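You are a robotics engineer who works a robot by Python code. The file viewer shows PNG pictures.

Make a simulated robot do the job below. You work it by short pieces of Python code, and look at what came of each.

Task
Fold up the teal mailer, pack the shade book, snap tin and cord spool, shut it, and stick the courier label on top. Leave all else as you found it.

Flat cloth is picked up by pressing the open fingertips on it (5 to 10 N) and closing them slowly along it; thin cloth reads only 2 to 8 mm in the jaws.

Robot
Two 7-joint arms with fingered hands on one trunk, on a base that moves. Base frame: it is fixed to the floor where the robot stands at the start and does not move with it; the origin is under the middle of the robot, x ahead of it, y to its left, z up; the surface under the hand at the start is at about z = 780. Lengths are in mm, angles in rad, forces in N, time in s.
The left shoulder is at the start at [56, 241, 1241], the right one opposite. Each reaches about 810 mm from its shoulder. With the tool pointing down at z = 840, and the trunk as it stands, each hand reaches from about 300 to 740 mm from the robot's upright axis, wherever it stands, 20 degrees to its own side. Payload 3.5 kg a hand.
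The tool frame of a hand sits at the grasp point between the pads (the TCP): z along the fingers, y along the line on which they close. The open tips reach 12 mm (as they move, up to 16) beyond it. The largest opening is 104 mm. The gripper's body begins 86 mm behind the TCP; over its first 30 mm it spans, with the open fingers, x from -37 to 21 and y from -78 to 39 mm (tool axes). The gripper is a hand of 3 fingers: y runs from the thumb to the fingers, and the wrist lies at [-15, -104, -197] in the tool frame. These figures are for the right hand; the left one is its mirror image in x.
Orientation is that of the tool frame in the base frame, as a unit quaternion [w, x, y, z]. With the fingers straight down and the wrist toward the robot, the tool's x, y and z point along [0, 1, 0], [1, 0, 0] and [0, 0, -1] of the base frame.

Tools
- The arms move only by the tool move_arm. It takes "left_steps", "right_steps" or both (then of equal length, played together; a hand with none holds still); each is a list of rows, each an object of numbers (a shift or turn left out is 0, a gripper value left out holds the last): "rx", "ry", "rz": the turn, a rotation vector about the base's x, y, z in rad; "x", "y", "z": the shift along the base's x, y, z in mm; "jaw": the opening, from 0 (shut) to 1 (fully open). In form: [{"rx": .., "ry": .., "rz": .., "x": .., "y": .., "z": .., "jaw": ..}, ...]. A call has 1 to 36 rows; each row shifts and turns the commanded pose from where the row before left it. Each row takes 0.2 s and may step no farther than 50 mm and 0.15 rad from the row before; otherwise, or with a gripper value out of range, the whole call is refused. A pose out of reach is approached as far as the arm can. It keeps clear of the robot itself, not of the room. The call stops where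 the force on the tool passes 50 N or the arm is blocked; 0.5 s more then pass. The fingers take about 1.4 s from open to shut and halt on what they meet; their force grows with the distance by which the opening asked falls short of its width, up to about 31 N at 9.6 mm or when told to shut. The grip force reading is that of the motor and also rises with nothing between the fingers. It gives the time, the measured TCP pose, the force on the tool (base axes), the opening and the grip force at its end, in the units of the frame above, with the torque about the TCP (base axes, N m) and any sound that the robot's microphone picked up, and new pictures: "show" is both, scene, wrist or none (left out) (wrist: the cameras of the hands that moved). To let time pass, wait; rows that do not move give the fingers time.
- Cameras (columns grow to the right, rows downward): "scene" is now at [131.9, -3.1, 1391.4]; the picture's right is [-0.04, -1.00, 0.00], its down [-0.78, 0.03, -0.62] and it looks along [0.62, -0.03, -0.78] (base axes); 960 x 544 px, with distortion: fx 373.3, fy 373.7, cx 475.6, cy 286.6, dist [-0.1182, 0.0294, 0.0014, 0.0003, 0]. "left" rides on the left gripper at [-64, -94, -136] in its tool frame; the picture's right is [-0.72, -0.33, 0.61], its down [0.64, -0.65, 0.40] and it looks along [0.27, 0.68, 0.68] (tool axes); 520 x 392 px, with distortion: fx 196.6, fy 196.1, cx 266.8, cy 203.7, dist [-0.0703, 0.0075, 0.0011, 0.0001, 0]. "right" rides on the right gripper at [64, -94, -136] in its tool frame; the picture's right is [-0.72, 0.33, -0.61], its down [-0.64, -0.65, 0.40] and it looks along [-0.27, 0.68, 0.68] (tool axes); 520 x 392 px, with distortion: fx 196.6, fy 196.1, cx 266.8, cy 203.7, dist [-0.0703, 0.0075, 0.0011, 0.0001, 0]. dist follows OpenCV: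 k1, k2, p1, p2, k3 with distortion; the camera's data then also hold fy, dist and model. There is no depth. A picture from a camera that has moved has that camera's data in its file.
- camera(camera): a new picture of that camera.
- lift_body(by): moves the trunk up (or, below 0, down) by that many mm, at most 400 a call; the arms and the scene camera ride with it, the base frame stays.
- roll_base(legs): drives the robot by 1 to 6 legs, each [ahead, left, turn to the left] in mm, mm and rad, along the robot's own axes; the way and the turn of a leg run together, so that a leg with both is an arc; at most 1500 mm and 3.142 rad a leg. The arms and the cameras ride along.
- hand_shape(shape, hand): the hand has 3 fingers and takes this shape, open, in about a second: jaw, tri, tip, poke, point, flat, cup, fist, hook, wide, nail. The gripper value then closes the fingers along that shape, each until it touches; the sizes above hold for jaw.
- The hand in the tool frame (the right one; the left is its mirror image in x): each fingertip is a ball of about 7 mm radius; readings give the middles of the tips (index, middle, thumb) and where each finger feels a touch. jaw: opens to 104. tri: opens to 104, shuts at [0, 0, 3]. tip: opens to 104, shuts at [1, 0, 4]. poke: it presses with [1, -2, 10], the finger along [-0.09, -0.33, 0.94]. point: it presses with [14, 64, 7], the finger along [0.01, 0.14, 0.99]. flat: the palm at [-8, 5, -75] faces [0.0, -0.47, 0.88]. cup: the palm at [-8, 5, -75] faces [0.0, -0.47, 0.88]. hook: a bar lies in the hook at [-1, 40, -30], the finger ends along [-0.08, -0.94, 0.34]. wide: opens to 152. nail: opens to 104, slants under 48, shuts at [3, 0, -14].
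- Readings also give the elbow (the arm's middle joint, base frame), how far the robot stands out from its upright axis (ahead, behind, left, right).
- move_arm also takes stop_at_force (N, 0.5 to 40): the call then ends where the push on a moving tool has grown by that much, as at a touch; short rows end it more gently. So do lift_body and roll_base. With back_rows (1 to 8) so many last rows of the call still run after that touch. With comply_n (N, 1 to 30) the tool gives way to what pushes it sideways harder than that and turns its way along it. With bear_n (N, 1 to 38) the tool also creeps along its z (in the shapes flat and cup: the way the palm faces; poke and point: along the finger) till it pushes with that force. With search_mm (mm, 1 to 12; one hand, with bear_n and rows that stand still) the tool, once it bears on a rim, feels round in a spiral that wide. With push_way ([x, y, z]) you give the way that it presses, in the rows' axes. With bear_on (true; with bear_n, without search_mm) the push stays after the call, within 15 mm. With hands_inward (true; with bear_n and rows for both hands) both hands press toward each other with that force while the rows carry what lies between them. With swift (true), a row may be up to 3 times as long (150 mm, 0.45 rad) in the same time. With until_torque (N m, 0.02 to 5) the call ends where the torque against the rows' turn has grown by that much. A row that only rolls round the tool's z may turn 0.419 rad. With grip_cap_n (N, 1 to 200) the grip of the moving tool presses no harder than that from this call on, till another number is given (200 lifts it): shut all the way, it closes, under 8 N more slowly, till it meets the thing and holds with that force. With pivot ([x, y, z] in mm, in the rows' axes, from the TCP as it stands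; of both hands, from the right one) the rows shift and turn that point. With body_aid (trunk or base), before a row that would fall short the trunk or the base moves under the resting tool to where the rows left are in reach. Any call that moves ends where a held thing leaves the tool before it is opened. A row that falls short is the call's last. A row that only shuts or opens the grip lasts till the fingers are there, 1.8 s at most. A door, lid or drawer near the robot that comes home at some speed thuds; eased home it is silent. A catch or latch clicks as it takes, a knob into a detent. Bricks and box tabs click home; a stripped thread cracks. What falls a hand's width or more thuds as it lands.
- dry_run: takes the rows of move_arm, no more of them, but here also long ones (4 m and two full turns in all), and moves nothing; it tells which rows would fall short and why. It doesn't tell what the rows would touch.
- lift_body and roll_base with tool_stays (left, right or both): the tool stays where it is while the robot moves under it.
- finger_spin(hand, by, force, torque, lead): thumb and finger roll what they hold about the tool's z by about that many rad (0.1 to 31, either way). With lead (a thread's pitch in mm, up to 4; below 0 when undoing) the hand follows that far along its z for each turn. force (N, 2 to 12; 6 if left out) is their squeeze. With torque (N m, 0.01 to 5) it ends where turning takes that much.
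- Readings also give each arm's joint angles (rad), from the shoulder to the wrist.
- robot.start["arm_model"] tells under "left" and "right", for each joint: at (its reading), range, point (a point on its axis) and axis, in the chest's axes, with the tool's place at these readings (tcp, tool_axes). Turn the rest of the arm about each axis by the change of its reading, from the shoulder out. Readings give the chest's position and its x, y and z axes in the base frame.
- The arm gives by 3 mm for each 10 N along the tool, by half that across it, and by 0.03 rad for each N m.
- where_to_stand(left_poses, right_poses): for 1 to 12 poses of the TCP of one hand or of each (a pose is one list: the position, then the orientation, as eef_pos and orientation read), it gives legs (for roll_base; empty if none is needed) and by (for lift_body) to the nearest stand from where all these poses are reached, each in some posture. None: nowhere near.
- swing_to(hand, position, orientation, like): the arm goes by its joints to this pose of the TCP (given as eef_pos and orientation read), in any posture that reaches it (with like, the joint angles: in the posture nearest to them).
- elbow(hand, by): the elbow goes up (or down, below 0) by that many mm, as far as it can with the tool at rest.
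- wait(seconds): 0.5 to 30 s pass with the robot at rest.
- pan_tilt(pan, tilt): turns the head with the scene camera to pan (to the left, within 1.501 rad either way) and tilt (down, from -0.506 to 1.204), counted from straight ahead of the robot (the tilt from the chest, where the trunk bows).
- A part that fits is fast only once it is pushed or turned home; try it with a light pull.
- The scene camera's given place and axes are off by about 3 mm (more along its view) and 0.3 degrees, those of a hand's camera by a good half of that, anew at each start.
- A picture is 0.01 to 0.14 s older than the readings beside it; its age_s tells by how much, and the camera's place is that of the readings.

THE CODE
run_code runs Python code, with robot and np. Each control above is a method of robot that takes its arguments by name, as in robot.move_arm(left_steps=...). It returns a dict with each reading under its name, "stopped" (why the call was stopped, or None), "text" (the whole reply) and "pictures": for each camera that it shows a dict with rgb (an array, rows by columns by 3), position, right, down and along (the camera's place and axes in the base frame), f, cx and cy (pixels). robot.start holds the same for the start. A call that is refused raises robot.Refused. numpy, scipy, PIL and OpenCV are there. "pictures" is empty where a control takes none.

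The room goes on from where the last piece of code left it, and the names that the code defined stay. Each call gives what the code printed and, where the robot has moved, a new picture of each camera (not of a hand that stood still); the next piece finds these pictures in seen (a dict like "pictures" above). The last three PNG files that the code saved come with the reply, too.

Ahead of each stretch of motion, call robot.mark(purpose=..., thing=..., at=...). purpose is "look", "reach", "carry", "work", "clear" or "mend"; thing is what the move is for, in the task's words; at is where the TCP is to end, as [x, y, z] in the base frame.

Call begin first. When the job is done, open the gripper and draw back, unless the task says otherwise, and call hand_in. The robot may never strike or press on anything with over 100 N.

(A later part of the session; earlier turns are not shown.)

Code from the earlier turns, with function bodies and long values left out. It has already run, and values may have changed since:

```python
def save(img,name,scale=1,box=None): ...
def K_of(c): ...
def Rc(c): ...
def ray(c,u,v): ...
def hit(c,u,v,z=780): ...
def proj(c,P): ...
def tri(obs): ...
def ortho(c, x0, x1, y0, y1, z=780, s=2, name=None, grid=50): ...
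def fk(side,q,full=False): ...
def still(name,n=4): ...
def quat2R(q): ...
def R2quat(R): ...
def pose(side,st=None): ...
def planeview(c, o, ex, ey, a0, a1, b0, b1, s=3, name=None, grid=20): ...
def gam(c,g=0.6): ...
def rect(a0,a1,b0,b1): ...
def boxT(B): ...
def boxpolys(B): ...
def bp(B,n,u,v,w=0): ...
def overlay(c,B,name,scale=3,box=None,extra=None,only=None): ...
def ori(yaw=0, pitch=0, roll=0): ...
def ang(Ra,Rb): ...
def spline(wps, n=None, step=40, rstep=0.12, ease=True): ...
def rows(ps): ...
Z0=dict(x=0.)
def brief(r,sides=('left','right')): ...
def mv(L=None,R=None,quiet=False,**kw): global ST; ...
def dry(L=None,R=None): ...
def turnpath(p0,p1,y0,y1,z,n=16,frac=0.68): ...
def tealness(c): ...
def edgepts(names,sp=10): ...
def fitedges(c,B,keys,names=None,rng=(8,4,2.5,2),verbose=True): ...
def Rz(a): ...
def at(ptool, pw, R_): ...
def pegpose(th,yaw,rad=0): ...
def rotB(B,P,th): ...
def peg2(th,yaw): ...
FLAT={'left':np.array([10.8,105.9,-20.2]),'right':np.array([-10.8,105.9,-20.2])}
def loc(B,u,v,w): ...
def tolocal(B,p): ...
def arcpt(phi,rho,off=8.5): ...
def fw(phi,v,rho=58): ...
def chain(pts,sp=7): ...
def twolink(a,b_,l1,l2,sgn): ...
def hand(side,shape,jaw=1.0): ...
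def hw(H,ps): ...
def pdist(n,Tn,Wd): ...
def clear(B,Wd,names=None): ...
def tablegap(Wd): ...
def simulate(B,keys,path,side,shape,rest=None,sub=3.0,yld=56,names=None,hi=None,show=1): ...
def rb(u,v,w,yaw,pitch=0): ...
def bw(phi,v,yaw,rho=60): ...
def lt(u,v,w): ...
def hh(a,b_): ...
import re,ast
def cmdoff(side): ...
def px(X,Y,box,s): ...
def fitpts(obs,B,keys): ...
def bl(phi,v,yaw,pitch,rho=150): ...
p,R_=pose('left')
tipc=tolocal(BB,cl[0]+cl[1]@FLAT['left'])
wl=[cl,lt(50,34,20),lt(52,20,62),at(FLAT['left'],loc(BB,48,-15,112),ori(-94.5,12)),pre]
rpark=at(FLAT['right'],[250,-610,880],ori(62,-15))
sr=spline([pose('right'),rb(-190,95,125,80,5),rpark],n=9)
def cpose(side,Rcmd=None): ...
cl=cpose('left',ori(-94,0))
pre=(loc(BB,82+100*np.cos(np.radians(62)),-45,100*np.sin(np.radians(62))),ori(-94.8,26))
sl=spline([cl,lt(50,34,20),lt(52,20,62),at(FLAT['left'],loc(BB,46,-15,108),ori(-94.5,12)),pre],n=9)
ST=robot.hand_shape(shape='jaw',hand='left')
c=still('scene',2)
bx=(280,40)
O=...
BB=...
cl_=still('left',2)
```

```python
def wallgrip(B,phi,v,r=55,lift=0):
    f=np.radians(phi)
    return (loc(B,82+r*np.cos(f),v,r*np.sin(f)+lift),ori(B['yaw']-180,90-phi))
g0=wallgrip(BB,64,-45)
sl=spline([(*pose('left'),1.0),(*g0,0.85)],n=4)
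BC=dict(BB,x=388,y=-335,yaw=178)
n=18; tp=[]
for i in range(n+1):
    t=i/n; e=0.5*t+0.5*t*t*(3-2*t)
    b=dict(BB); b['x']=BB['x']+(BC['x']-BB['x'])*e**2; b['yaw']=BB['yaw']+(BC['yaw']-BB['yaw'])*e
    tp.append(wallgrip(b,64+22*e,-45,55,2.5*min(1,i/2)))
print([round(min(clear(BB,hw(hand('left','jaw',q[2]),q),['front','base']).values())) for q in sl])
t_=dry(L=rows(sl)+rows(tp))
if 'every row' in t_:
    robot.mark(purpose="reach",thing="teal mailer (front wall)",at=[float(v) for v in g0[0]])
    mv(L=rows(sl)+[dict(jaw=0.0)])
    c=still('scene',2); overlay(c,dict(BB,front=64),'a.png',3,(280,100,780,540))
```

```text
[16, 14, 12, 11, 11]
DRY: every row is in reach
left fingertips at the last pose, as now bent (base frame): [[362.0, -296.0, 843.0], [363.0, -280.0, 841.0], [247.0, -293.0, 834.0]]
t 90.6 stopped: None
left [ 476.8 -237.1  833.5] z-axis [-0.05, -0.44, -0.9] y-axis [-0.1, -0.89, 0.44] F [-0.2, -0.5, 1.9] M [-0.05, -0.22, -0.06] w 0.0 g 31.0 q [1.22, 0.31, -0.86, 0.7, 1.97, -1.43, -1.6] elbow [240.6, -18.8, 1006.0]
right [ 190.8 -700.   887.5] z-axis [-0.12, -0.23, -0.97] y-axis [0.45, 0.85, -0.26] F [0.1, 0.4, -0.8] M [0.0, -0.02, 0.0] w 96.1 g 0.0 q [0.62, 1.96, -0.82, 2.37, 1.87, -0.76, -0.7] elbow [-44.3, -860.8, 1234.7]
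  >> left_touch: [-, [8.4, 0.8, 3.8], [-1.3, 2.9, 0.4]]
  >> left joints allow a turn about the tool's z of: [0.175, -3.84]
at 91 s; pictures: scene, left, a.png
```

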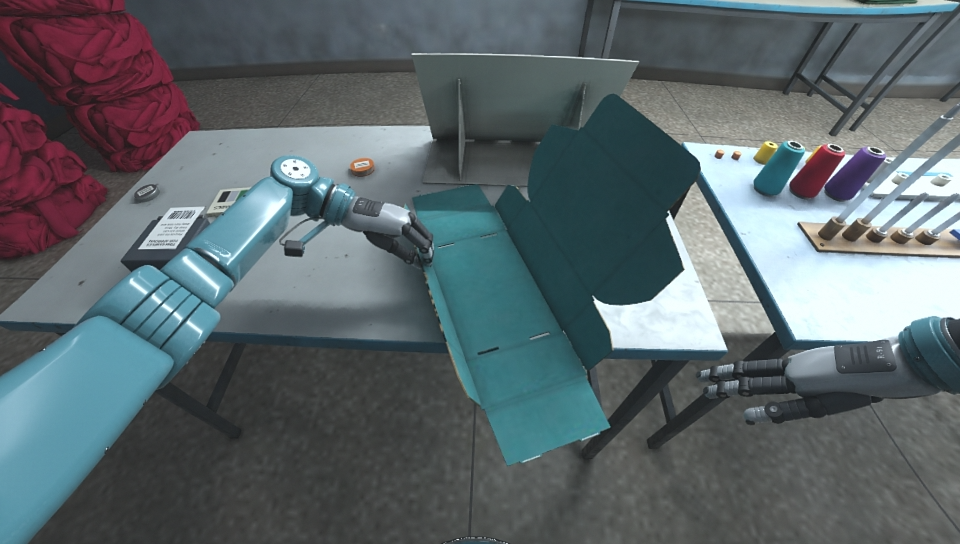

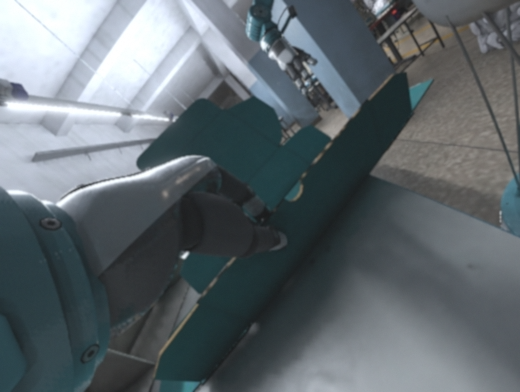

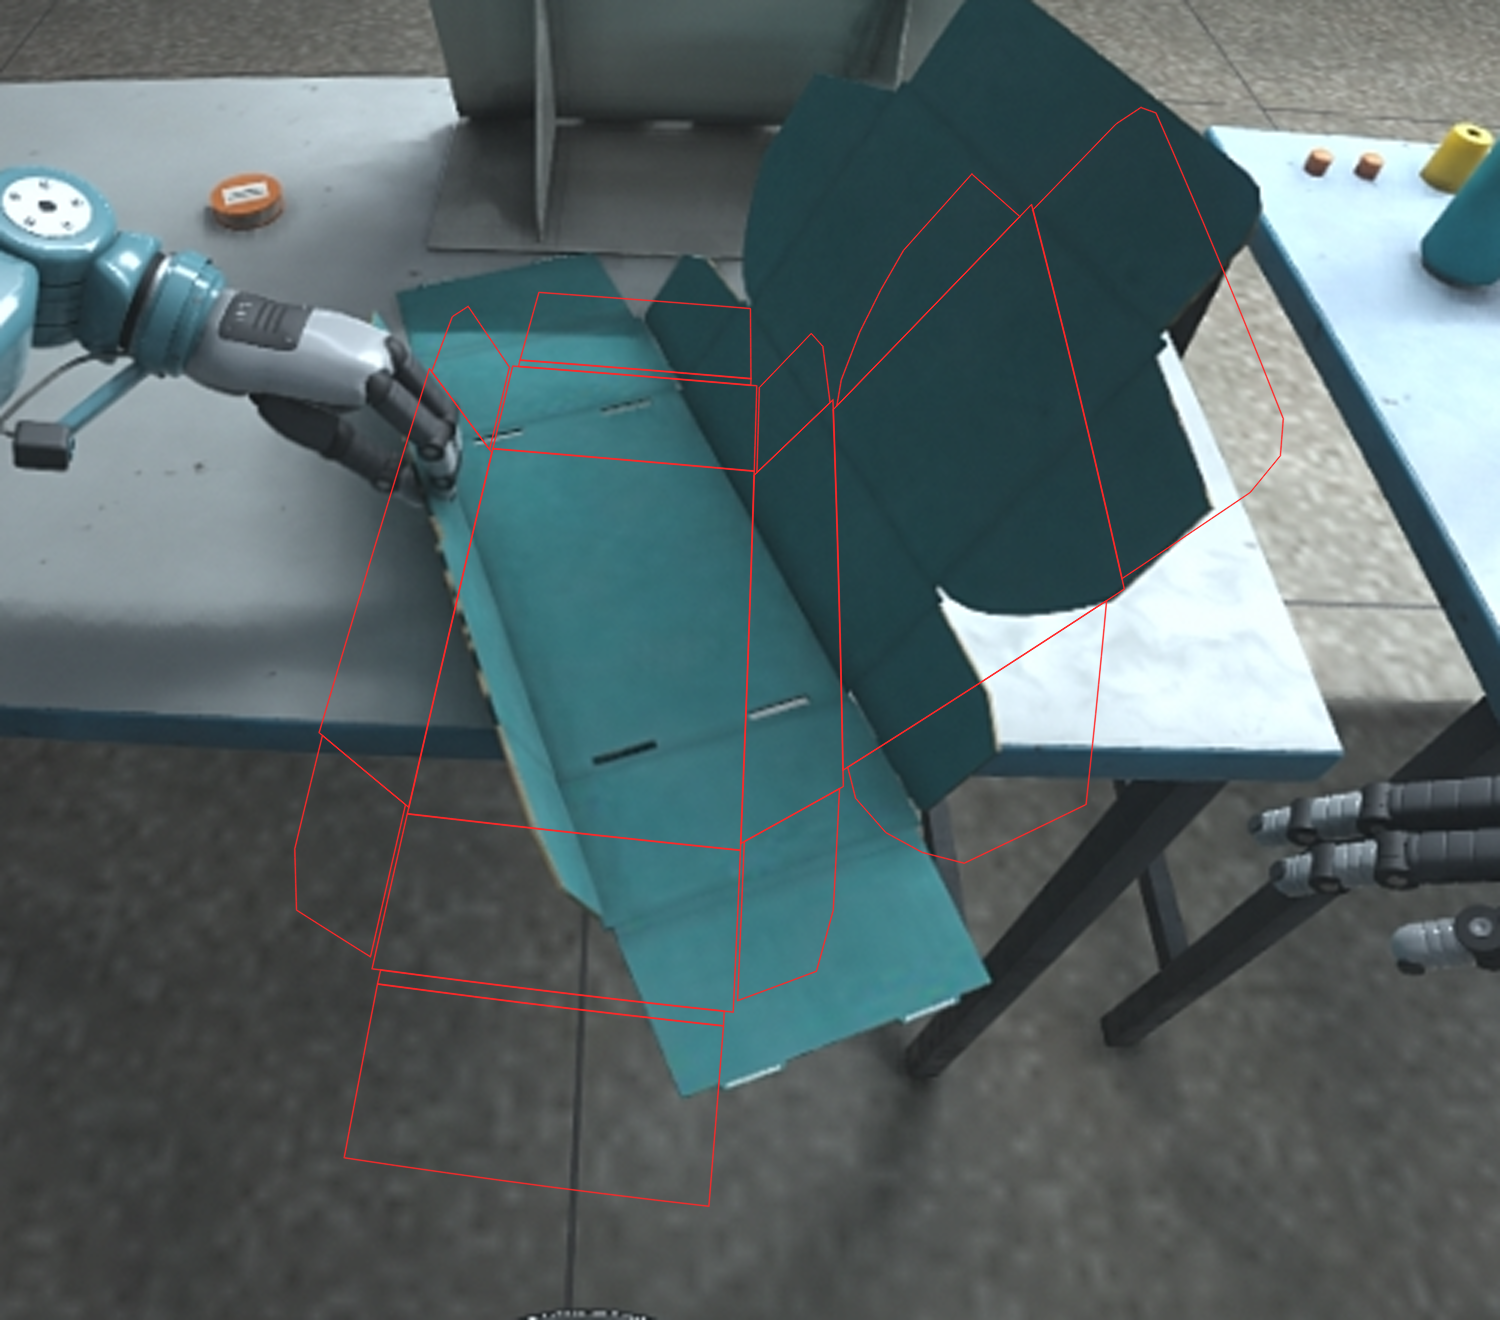

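```python
bx=(280,100)
O=[('innP',76,284,682,1097),('innP',-76,284,990,981),('innM',-76,-284,596,255),('innM',76,-284,396,293),('back',-159.6,114,938,588),('back',-159.6,-114,748,305),('dustP',-288,182,1212,508),('dustM',-288,-182,817,74),('lid',-319,114,1168,331),('lid',-319,-114,904,86),('bearP',-141,199,999,750),('bearP',-85,199,924,810),('fearP',140,199,563,889),('outP',82,203.5,607,930)]
B2=fitpts([(c,n,u,v,*px(X,Y,bx,3)) for n,u,v,X,Y in O],dict(BB,x=450,y=-340,yaw=108,front=70),['x','y','z','yaw','tu','tv','back','lid','front'])
print(ST['left_fingertips'])
for u,v in ((-76,-284),(76,-284),(-82,-125),(82,-125),(82,125),(-82,125)): print(bp(B2,'innM' if v<-200 else 'base',u,v))
p,R_=pose('left'); Rf,tf=boxT(B2)['front']; print('grip on the wall',Rf.T@(p-tf), (Rf.T@R_).round(2).tolist())
overlay(c,B2,'a.png',3,(280,60,780,540))
save(seen['left'],'b.png',6,(150,130,370,320))
```

```text
fit {'x': 465.0, 'y': -350.8, 'z': 782.0, 'yaw': 108.7, 'tu': 0.3, 'tv': -0.4, 'back': 60.4, 'lid': 1.4, 'front': 69.9} res [ 0.2  0.1  1.  -0.  -0.4  0.1 -0.1  0.7 -0.9 -0.9  1.   1.   0.5 -1.4  0.3 -0.4 -0.6  2.7  0.2 -1.8 -0.3 -0.4 -0.9  1.2 -0.3 -0.6  0.3 -0.2]
[[-4.8, 21.9, 8.2], [11.0, 6.2, 4.6], [-2.7, -2.0, 0.0]]
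[ 758.3 -331.9  779.9]
[ 709.7 -187.9  781. ]
[ 609.6 -388.5  780.7]
[ 557.1 -233.1  781.9]
[ 320.3 -313.2  783.3]
[ 372.8 -468.5  782.1]
grip on the wall [137.6 -47.3  -3.5] [[-0.14, 0.14, -0.98], [-0.9, 0.39, 0.18], [0.4, 0.91, 0.08]]
at 91 s; pictures: a.png, b.png
```

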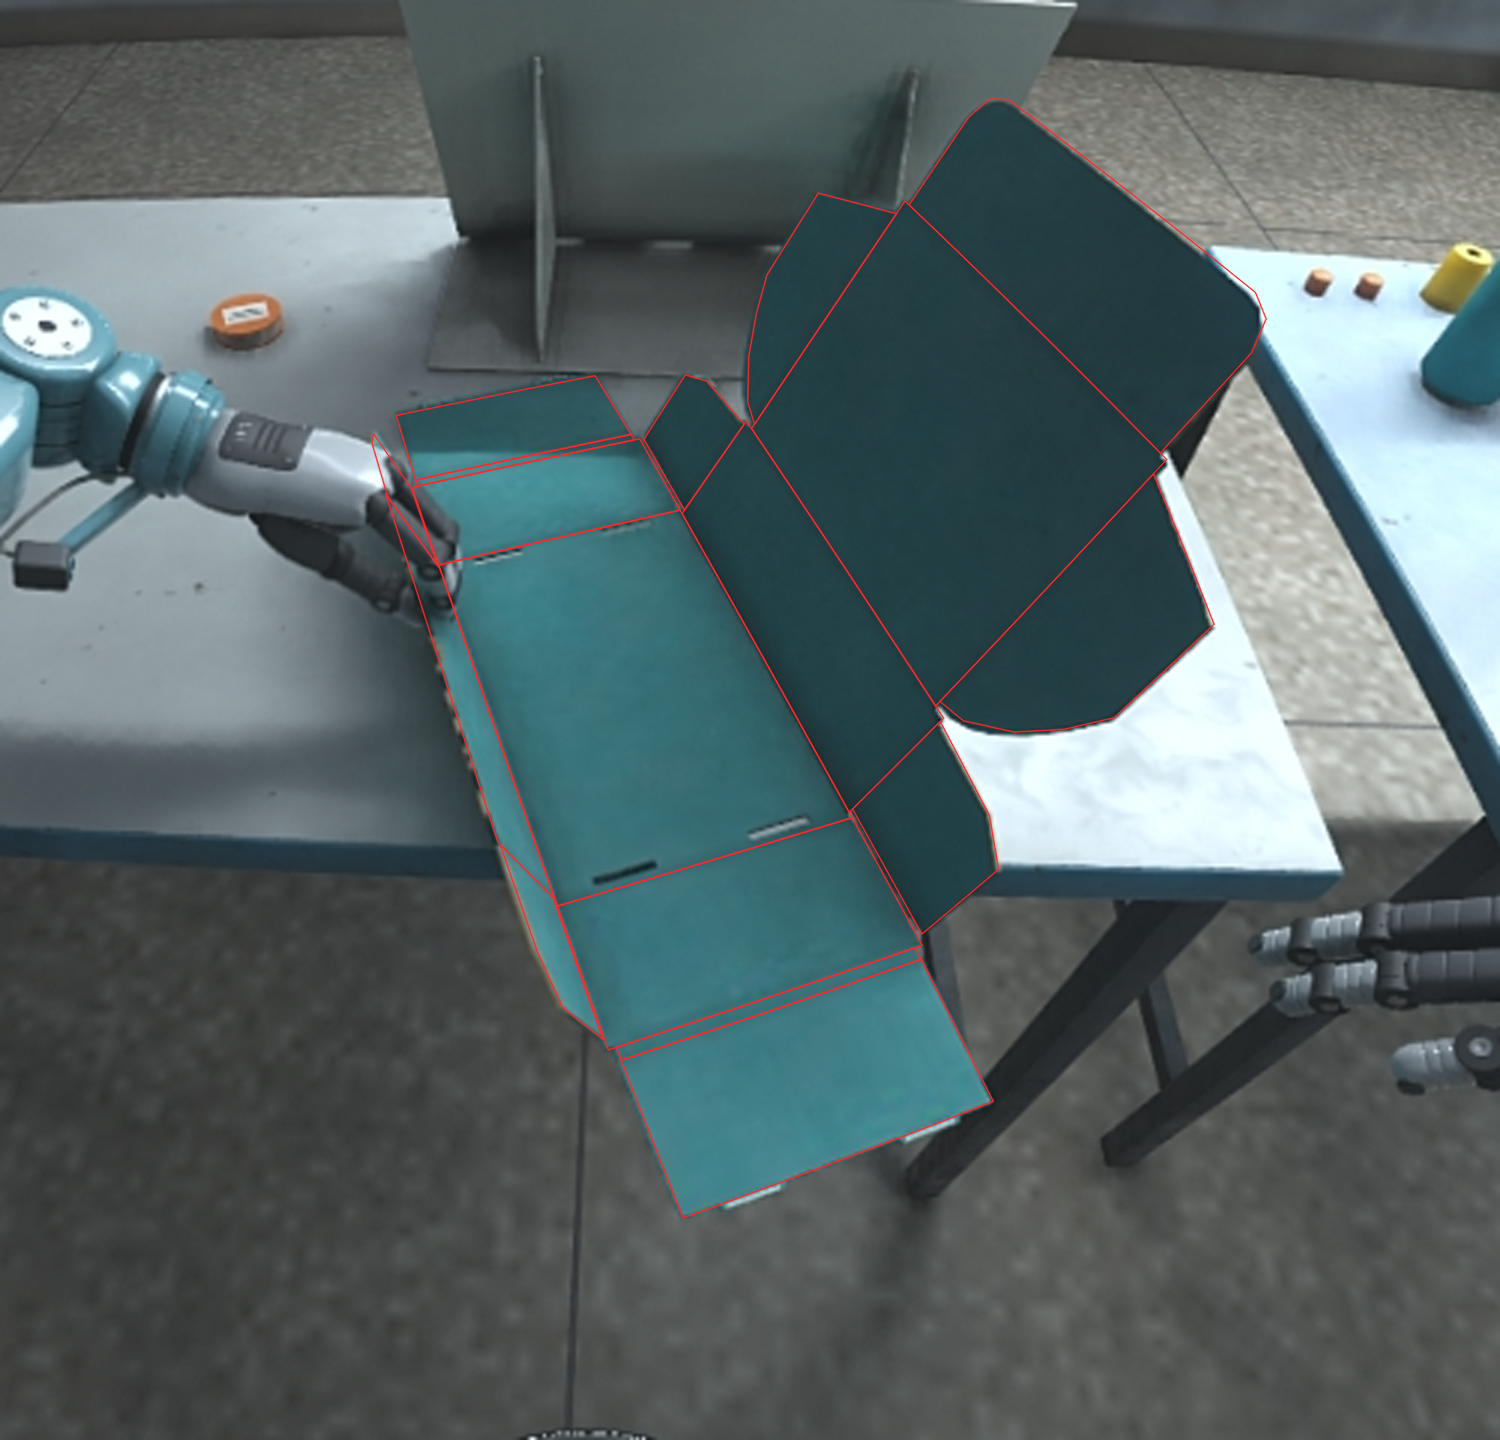

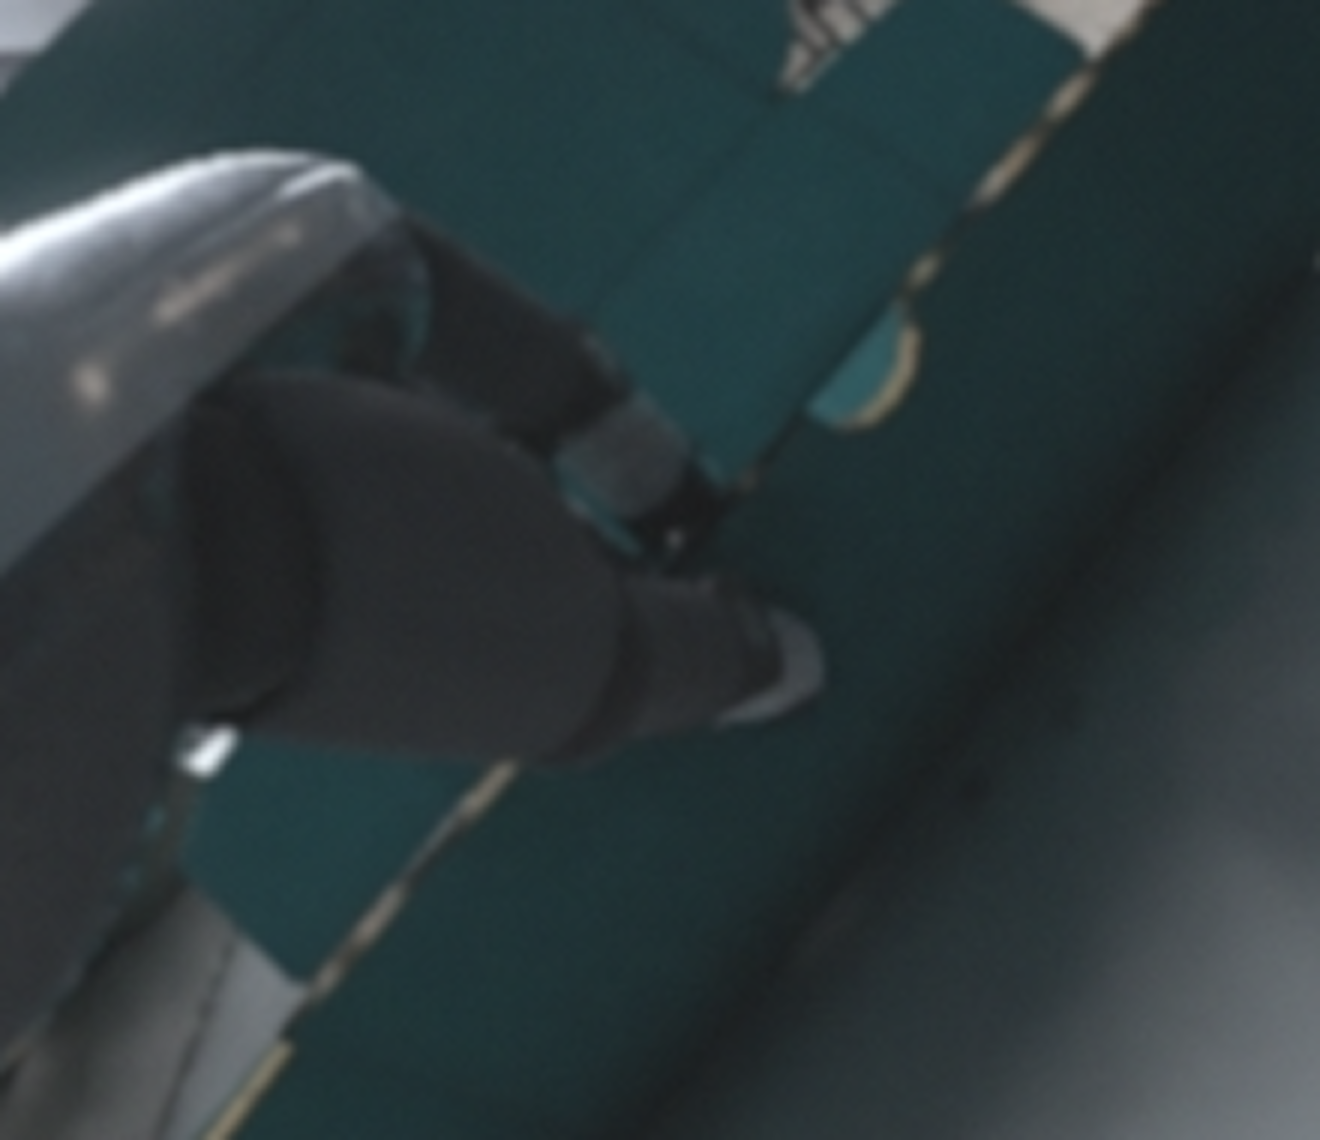

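```python
p,R_=pose('left')
s1=spline([(p,R_),(p+[-30,-3,1.5],R_),(p+[-62,-8,2.5],Rz(6)@R_)],n=7)
robot.mark(purpose="carry",thing="teal mailer (turn it lid away)",at=[301,-287,836])
mv(L=rows(s1))
print(ST['left_fingertips'])
c=still('scene',2)
B3=fitedges(c,dict(B2,x=432,y=-345,yaw=128,z=782.6,tilt=[0,0,0],tu=0,tv=0),['x','y','yaw'],names=['outP','innP','outM','innM'],rng=(16,10,6,3,2))
overlay(c,B3,'a.png',3,(280,60,780,540))
```

```text
t 92.8 stopped: None
left [ 413.8 -244.3  834.8] z-axis [0.0, -0.44, -0.9] y-axis [-0.0, -0.9, 0.44] F [-0.1, -0.3, 0.4] M [-0.02, -0.1, -0.07] w 0.0 g 30.7 q [0.99, 0.59, -0.88, 1.37, 1.95, -1.12, -1.27] elbow [177.2, 60.8, 970.7]
right [ 190.8 -699.9  887.6] z-axis [-0.12, -0.23, -0.97] y-axis [0.45, 0.85, -0.26] F [-1.0, 0.2, -0.4] M [-0.05, 0.01, 0.04] w 96.1 g 0.1 q [0.63, 1.97, -0.82, 2.37, 1.87, -0.76, -0.7] elbow [-44.3, -860.8, 1234.7]
  >> left_touch: [[-7.6, 17.1, 2.1], [9.0, 0.9, 4.8], [-1.4, 7.4, 2.0]]
  >> left joints allow a turn about the tool's z of: [1.92, -0.698]
[[-3.9, 19.7, 2.7], [12.7, 3.7, 5.0], [-3.8, 2.9, 1.4]]
fit {'x': 443.2, 'y': -341.4, 'yaw': 133.1} n 22 of 58 med 0.39
at 93 s; pictures: scene, left, a.png
```

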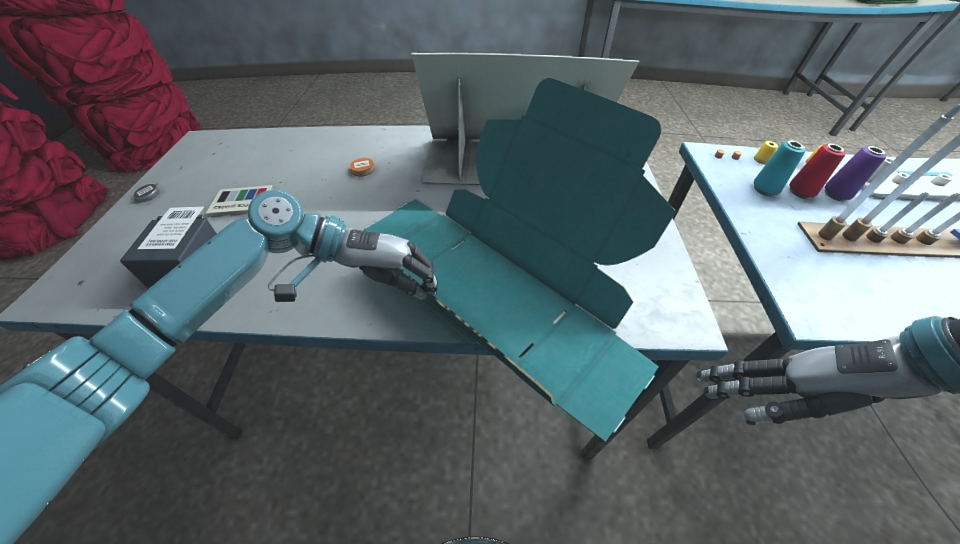

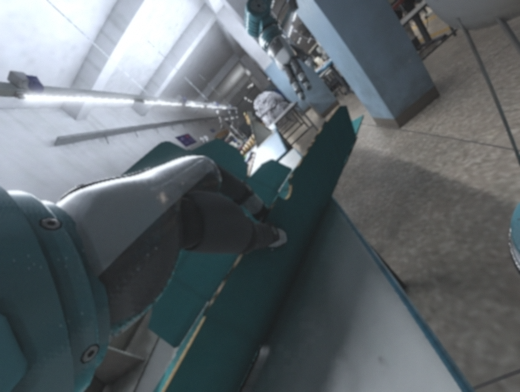

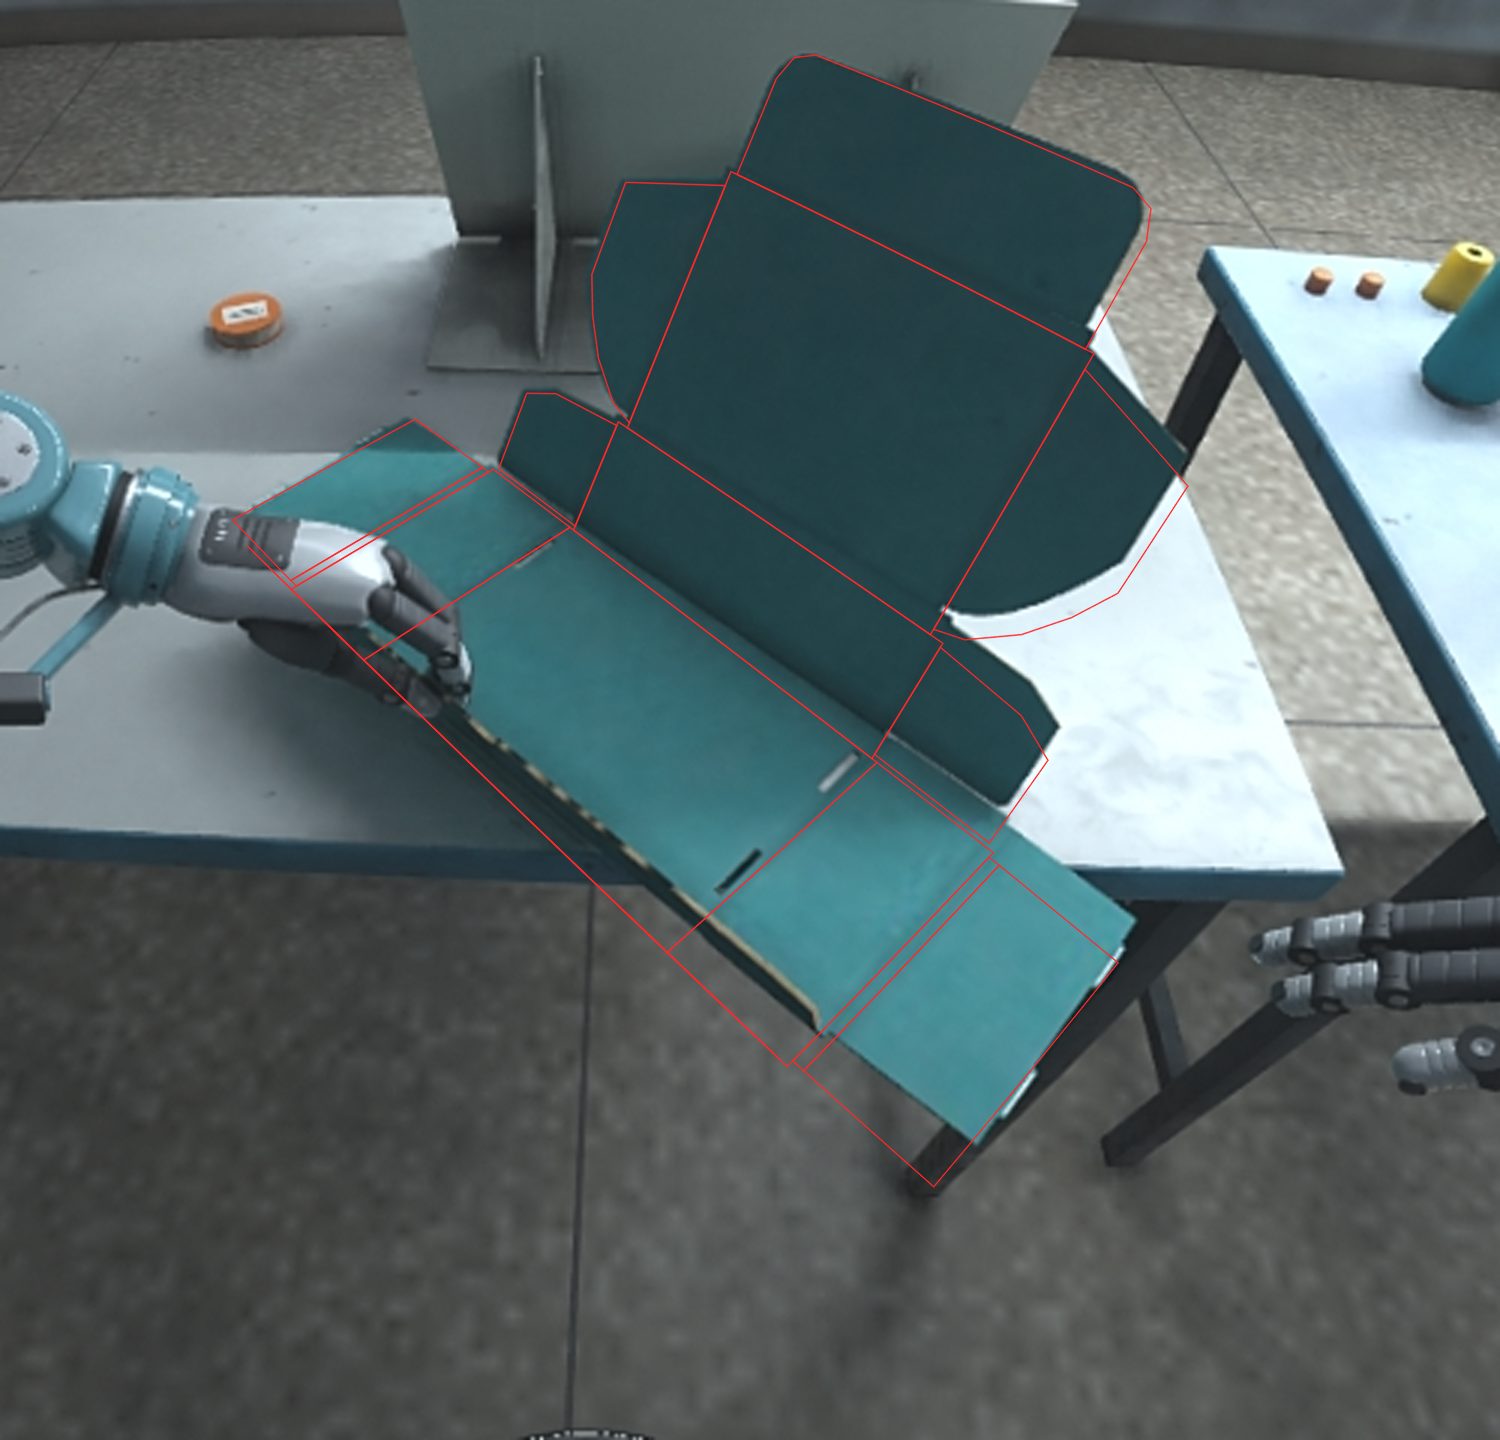

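```python
bx=(280,60)
O=[('innP',76,284,977,1143),('innP',-76,284,1137,920),('innM',-76,-284,416,419),('back',-159.6,114,942,608),('back',-159.6,-114,630,422),('dustP',-288,182,1187,458),('dustM',-288,-182,625,181),('lid',-319,114,1092,330),('lid',-319,-114,730,172),('bearP',-141,199,1059,727),('bearP',-85,199,1005,806),('fearP',140,199,815,1012),('outP',82,203.5,820,1035),('bearM',-141,-199,527,391)]
B3=fitpts([(c,n,u,v,*px(X,Y,bx,3)) for n,u,v,X,Y in O],B3,['x','y','z','yaw','tu','tv','back','lid','front'])
for u,v in ((-76,-284),(76,-284),(-82,-125),(82,-125),(82,125),(-82,125),(-76,284),(76,284)): print(bp(B3,'base',u,v))
p,R_=pose('left'); gl=tolocal(B3,p); print('grip local',gl)
dy=178-B3['yaw']; n=10; tp=[]
for i in range(n+1):
    t=i/n; e=0.5*t+0.5*t*t*(3-2*t)
    b=dict(B3); b['x']+=(388-B3['x'])*e; b['y']+=(-338-B3['y'])*e; b['yaw']+=dy*e
    tp.append((loc(b,*gl),Rz(dy*e)@R_))
print(tp[-1][0]); t_=dry(L=rows(tp))
```

```text
fit {'x': 456.4, 'y': -352.7, 'z': 775.3, 'yaw': 135.9, 'tu': 0.3, 'tv': 1.2, 'back': 59.2, 'lid': -0.1, 'front': 73.2} res [-1.1 -0.  -0.4 -0.5 -0.4  0.7 -0.6  0.6  0.3 -0.3  0.1 -0.9 -0.2  0.2  0.3  0.8  0.2 -1.2  0.3 -0.3  0.1  1.1 -0.5 -0.4  1.8  0.2  0.2  0. ]
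[ 708.6 -201.7  775.6]
[599.5 -95.9 772.3]
[ 602.3 -320.   776.5]
[ 484.5 -205.9  773. ]
[ 310.6 -385.4  774.2]
[ 428.3 -499.5  777.7]
[ 313.3 -609.5  778.3]
[ 204.2 -503.8  775.1]
grip local [106.1 -48.2  59.5]
[ 283.7 -286.1  834.8]
DRY: every row is in reach
left fingertips at the last pose, as now bent (base frame): [[293.0, -303.0, 841.0], [296.0, -282.0, 832.0], [283.0, -291.0, 835.0]]
at 93 s; pictures: scene
```

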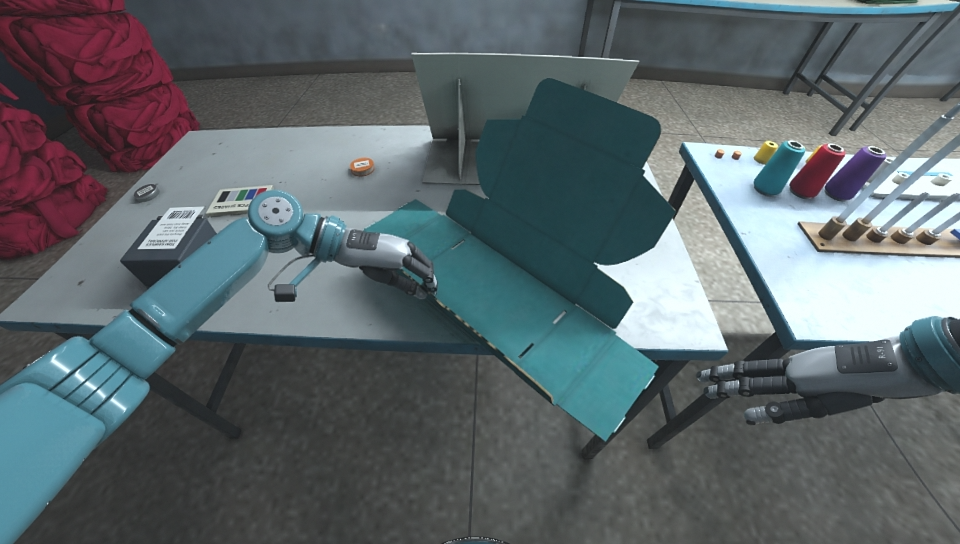

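```python
mv(L=rows(tp))
print(ST['left_fingertips'])
c=still('scene',3)
BC=dict(x=386,y=-338,z=782.6,yaw=178,back=60,lid=1,front=73)
BC=fitedges(c,BC,['x','y','yaw'],names=['outP','innP','outM','innM'],rng=(10,6,3,2))
BC=fitedges(c,BC,['back','lid'],names=['tuck','dustP','dustM','bearP','bearM'],rng=(6,3,2))
overlay(c,BC,'a.png',3,(230,30,730,480))
```

```text
t 95.2 stopped: None
left [ 284.  -285.8  835. ] z-axis [0.3, -0.33, -0.9] y-axis [0.6, -0.67, 0.44] F [0.5, -0.1, 1.6] M [-0.01, -0.14, -0.07] w 0.0 g 31.2 q [0.33, 0.7, -0.78, 2.38, 0.34, -0.81, 0.3] elbow [31.5, 89.4, 901.1]
right [ 190.8 -700.   887.6] z-axis [-0.12, -0.23, -0.97] y-axis [0.45, 0.85, -0.26] F [-0.1, -0.5, 0.4] M [-0.02, 0.0, -0.02] w 96.1 g 0.1 q [0.62, 1.96, -0.82, 2.37, 1.87, -0.76, -0.7] elbow [-42.2, -857.8, 1235.2]
  >> left_touch: [[-7.1, 17.9, 3.5], [9.0, 1.2, 5.1], [-0.8, 7.6, 1.5]]
  >> left joints allow a turn about the tool's z of: [5.236, -0.873]
[[-3.8, 20.1, 3.5], [11.8, 3.2, 5.3], [-4.0, 4.0, 1.9]]
fit {'x': 383.6, 'y': -334.1, 'yaw': 179.7} n 40 of 58 med 0.26
fit {'back': 58.7, 'lid': -8.2} n 59 of 94 med 0.46
at 95 s; pictures: scene, left, a.png
```

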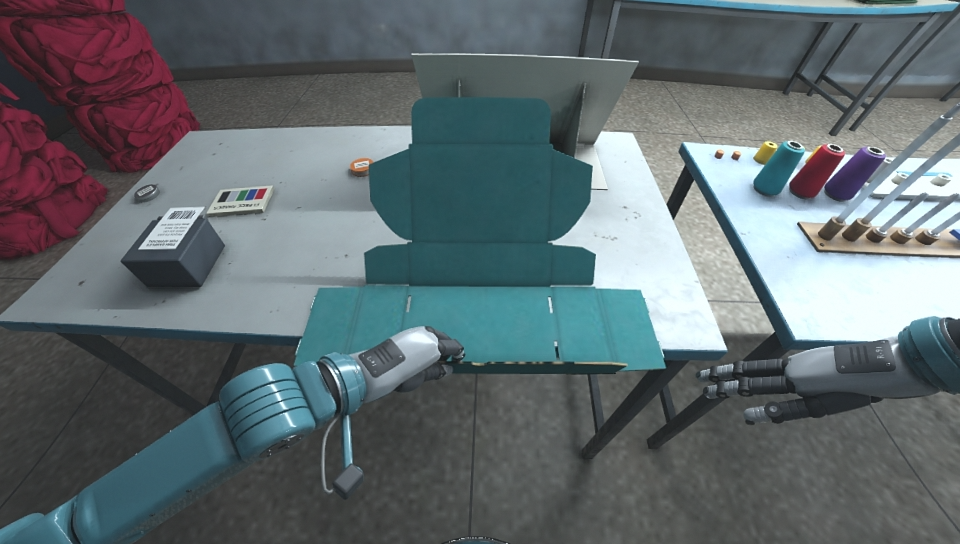

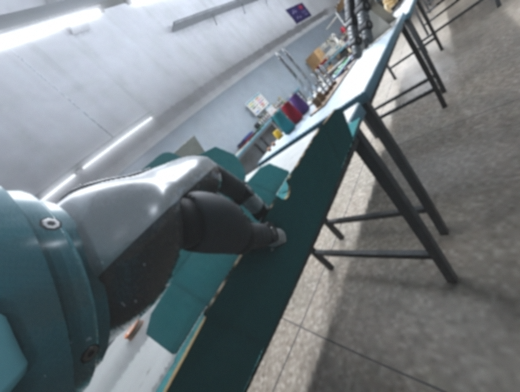

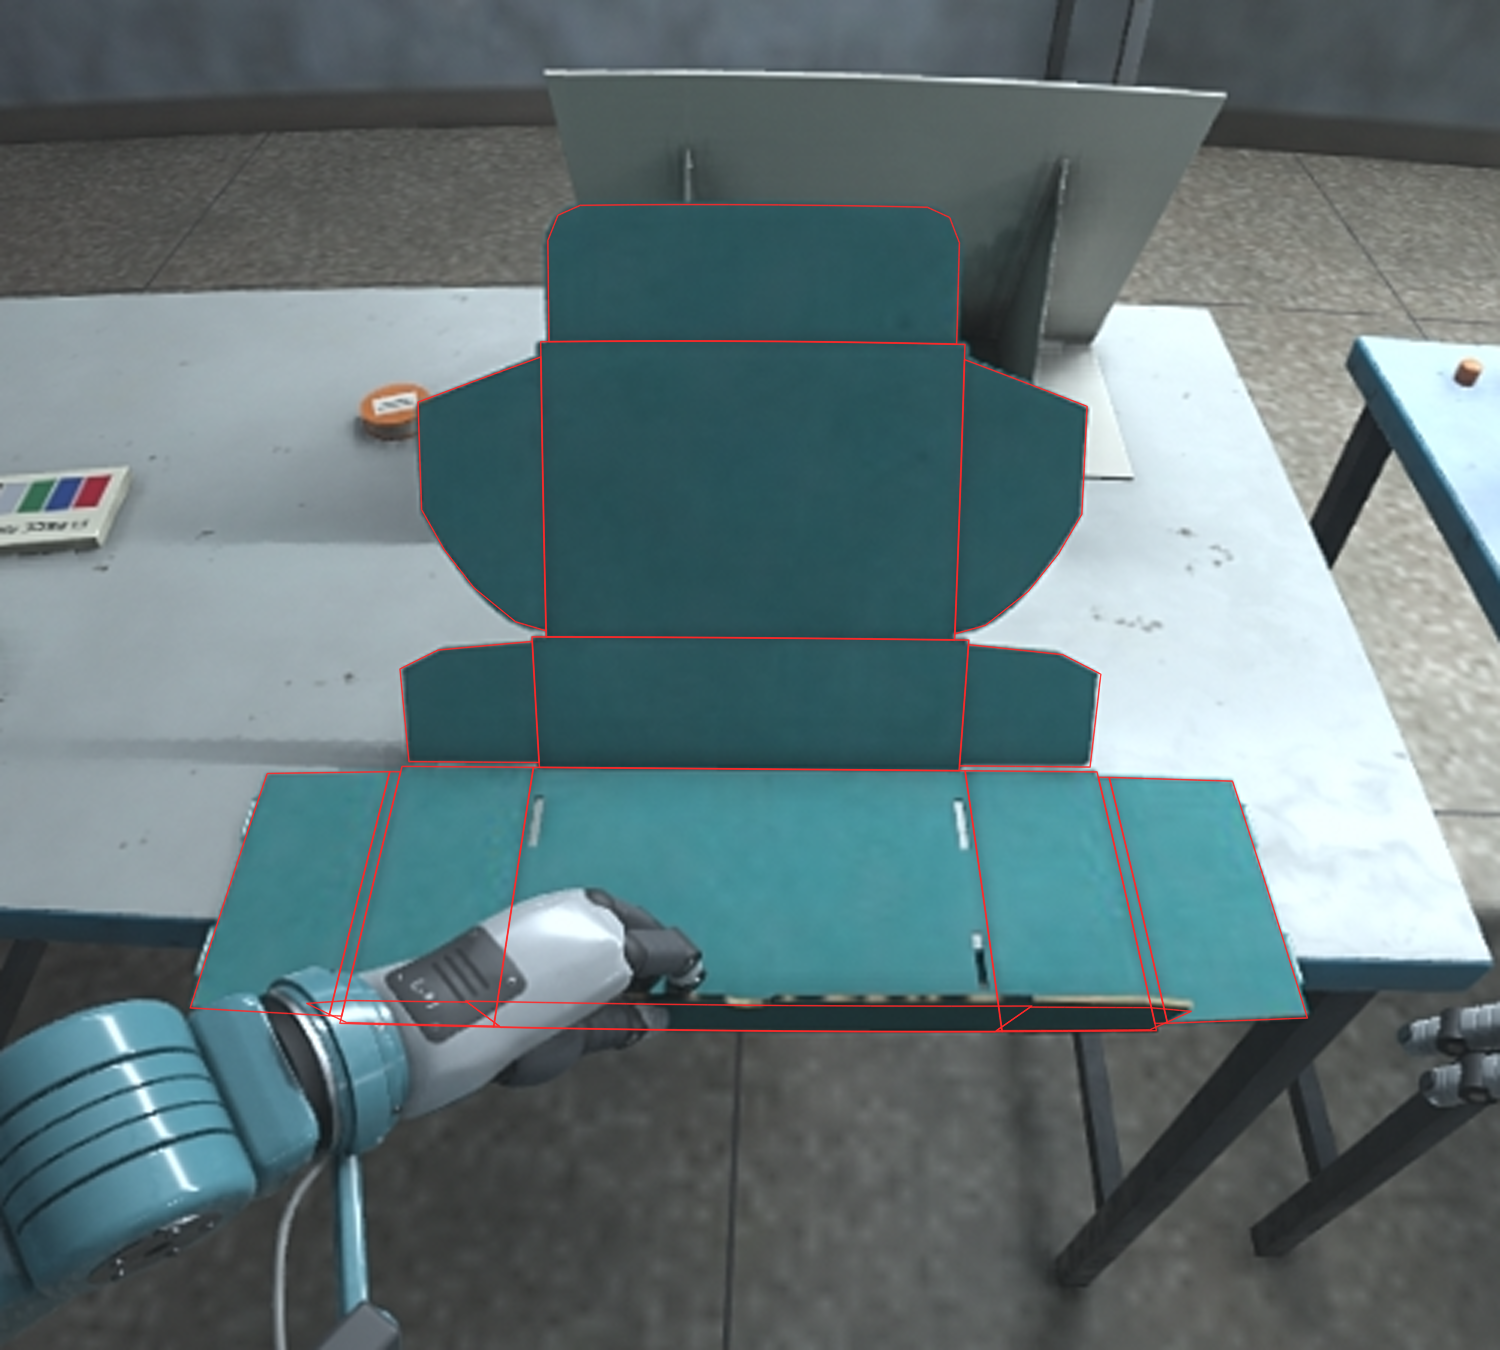

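```python
BC.update(back=58,lid=0,front=46)
p,R_=pose('left')
hold=(loc(BC,-40,-33,12.5+4),ori(-90,-0.5))
wl=[(p,R_,1.0),(p+[-26,20,38],R_,1.0),(p+[5,20,85],ori(-55,18),0.8),(hold[0]+[-12,0,70],ori(-85,3),0.6),(*hold,0.6)]
sl=spline(wl,n=13)
print([round(min(clear(BC,hw(hand('left','jaw',q[2]),q)).values())) for q in sl])
def rt(u,v,w,yaw,pitch=0,B=None): return at(FLAT['right'],loc(B or BC,u,v,w),ori(yaw,pitch))
def fwr(phi,v,yaw,pitch=0,rho=60):
    a,w=arcpt(phi,rho); return rt(82+a,v,w,yaw,pitch)
f0=rt(152,62,30,62)
sr=spline([pose('right'),rt(165,150,60,62,-5),f0],n=13)
print([round(min(clear(BC,hw(hand('right','flat'),q)).values())) for q in sr])
ff=spline([f0,fwr(50,58,62),fwr(75,55,62),fwr(100,52,64),fwr(125,50,66,-4,62),fwr(146,50,68,-8,63)],n=12)
Bs,rs=simulate(BC,['front','fearP'],ff,'right','flat',rest={'front':46},yld=70,show=2)
print(hh(hw(hand('left','jaw',.6),hold),hw(hand('right','flat'),ff[-1])), clear(dict(BC,front=150),hw(hand('left','jaw',.6),hold),['front','fearM','back','lid','dustM']))
t_=dry(L=rows(sl),R=rows(sr)+rows(ff))
```

```text
[-6, 6, 18, 34, 58, 66, 80, 97, 97, 88, 73, 57, 24, 4]
[88, 80, 65, 52, 43, 35, 30, 28, 26, 22, 21, 21, 20, 19]
1 {'front': 45, 'fearP': 0} [] table 111
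3 {'front': 54, 'fearP': 0} [('front', 2)] table 94
5 {'front': 77, 'fearP': 0} [('front', 0)] table 85
7 {'front': 98, 'fearP': 0} [('front', 0)] table 72
9 {'front': 120, 'fearP': 0} [('front', 0)] table 57
11 {'front': 140, 'fearP': 0} [('front', 0)] table 41
58 {'front': 40.3, 'fearM': 63.3, 'back': 24.8, 'lid': 57.1, 'dustM': 68.9}
DRY: left hand would fall short: row 2, 3 (row 2: joint 4 at its end (1 is at the shoulder); short by 14.0 mm and 0.0 rad; another posture of the arm reaches the last pose; with body_aid the robot looks for a place from which the rows are in reach)
right hand would fall short: row 4, 5, 6, 7, 8, 9, 10 (row 4: joint 4 at its end (1 is at the shoulder); short by 16.0 mm and 0.017 rad; another posture of the arm reaches the last pose; with body_aid the robot looks for a place from which the rows are in reach)
left fingertips at the last pose, as now bent (base frame): [[419.0, -322.0, 796.0], [435.0, -304.0, 794.0], [419.0, -305.0, 797.0]]
right fingertips at the last pose, as now bent (base frame): [[323.0, -383.0, 831.0], [347.0, -383.0, 824.0], [284.0, -406.0, 858.0]]
at 95 s; pictures: scene
```

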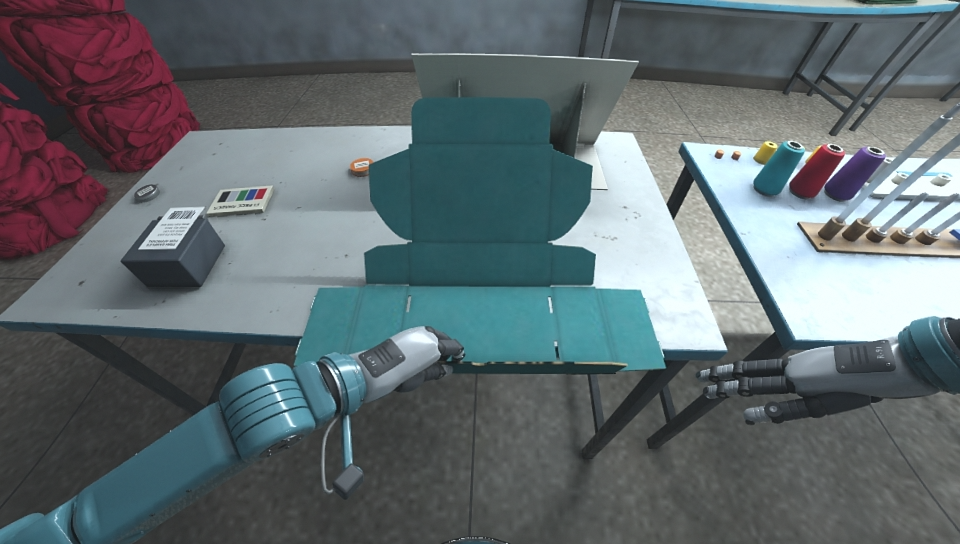

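```python
def swd(side,ps):
    C=np.array(ST['chest axes']).T; s=np.array(ST['chest position'])+C@np.array([20,240.5 if side=='left' else -240.5,0])
    return round(float(np.linalg.norm(ps[0]+ps[1]@np.array([15 if side=='left' else -15,-104.4,-197.2])-s)))
p,R_=pose('left')
wl=[(p,R_,1.0),(p+[-18,0,14],ori(-48,14),1.0),(p+[-12,0,42],ori(-55,4),1.0),(p+[40,0,60],ori(-72,0),0.8),(hold[0]+[-8,0,50],ori(-88,0),0.6),(*hold,0.6)]
sl=spline(wl,n=13)
print([round(min(clear(BC,hw(hand('left','jaw',q[2]),q)).values())) for q in sl]); print([swd('left',q) for q in sl])
f0=rt(148,62,28,78)
sr=spline([pose('right'),rt(156,170,48,76,-5),f0],n=13)
print([round(min(clear(BC,hw(hand('right','flat'),q)).values())) for q in sr]); print([swd('right',q) for q in sr])
ff=spline([f0,fwr(50,58,77),fwr(75,55,74),fwr(100,52,70),fwr(125,50,68,-4,62),fwr(146,50,68,-8,63)],n=12)
print([swd('right',q) for q in ff])
Bs,rs=simulate(BC,['front','fearP'],ff,'right','flat',rest={'front':46},yld=70,show=2)
t_=dry(L=rows(sl),R=rows(sr)+rows(ff))
```

```text
[-6, -1, 9, 12, 18, 28, 38, 55, 75, 92, 75, 54, 23, 4]
[269, 261, 250, 250, 257, 270, 290, 319, 350, 392, 440, 473, 489, 496]
[88, 78, 59, 41, 28, 19, 16, 18, 18, 17, 16, 13, 11, 10]
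[274, 272, 269, 267, 266, 266, 265, 264, 262, 262, 263, 264, 266, 268]
[268, 270, 273, 275, 275, 277, 281, 285, 292, 300, 310, 321, 326]
1 {'front': 45, 'fearP': 0} [] table 108
3 {'front': 59, 'fearP': 0} [('front', 4)] table 94
5 {'front': 77, 'fearP': 0} [('front', 0)] table 85
7 {'front': 100, 'fearP': 0} [('front', 0)] table 71
9 {'front': 121, 'fearP': 0} [('front', 0)] table 56
11 {'front': 140, 'fearP': 0} [('front', 0)] table 41
DRY: every row is in reach
left fingertips at the last pose, as now bent (base frame): [[419.0, -322.0, 796.0], [435.0, -304.0, 794.0], [419.0, -305.0, 797.0]]
right fingertips at the last pose, as now bent (base frame): [[324.0, -383.0, 831.0], [347.0, -383.0, 824.0], [284.0, -406.0, 858.0]]
at 95 s; pictures: scene
```

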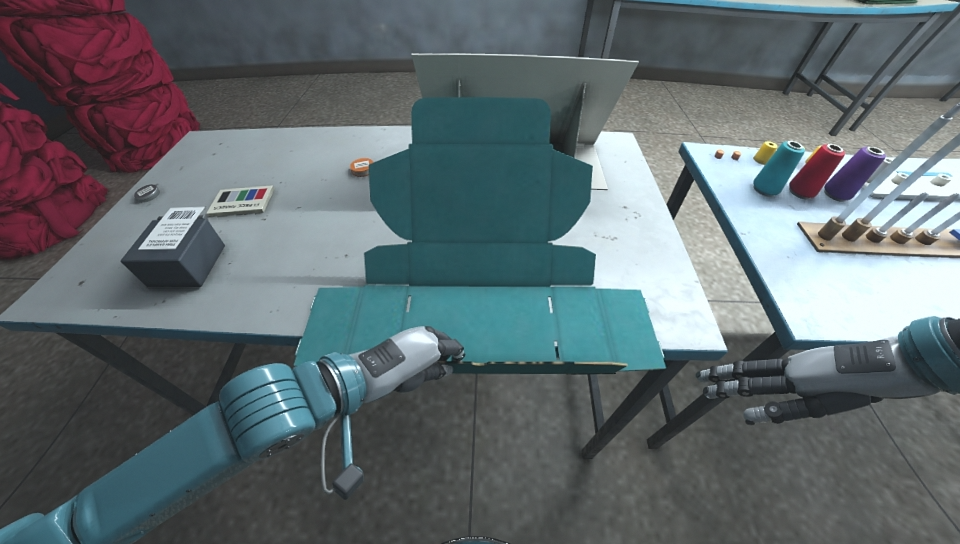

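```python
robot.mark(purpose="clear",thing="teal mailer (front wall)",at=[float(v) for v in wl[2][0]])
mv(L=[dict(jaw=1.0)],quiet=True)
robot.mark(purpose="reach",thing="teal mailer (hold the base)",at=[float(v) for v in hold[0]])
mv(L=rows(sl),quiet=True)
mv(L=[Z0]*5,bear_n=20,bear_on=True)
c=still('scene',3)
BC=fitedges(c,BC,['x','y','yaw'],names=['outP','innP','outM','innM'],rng=(10,6,3,2))
overlay(c,BC,'a.png',3,(230,30,730,480))
```

```text
t 105.1 stopped: None
left [ 424.8 -301.8  794.1] z-axis [0.0, -0.0, -1.0] y-axis [0.0, -1.0, 0.0] F [-2.2, 3.9, 20.7] M [-0.26, 0.07, -0.03] w 61.1 g 0.2 q [1.05, 0.26, -0.87, 1.28, 1.27, -1.32, -0.89] elbow [214.8, -32.5, 962.0]
right [ 188.5 -700.1  887.7] z-axis [-0.12, -0.23, -0.97] y-axis [0.45, 0.85, -0.26] F [-0.4, -0.1, 0.9] M [-0.03, 0.04, 0.02] w 96.1 g 0.1 q [0.62, 1.96, -0.82, 2.37, 1.87, -0.76, -0.7] elbow [-42.2, -857.8, 1235.2]
  >> left_mean force: [-1.51, 2.09, 14.05]
  >> left_still pressing with: 20
  >> left_touch: [[-10.5, 39.9, 11.9], [9.2, 36.3, 11.5], [-3.8, -44.3, 10.9]]
  >> right_mean force: [-0.06, -0.05, -0.09]
  >> left joints allow a turn about the tool's z of: [0.873, -2.618]
fit {'x': 389.8, 'y': -331.8, 'yaw': 178.0} n 41 of 58 med 0.24
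at 105 s; pictures: scene, left, a.png
```

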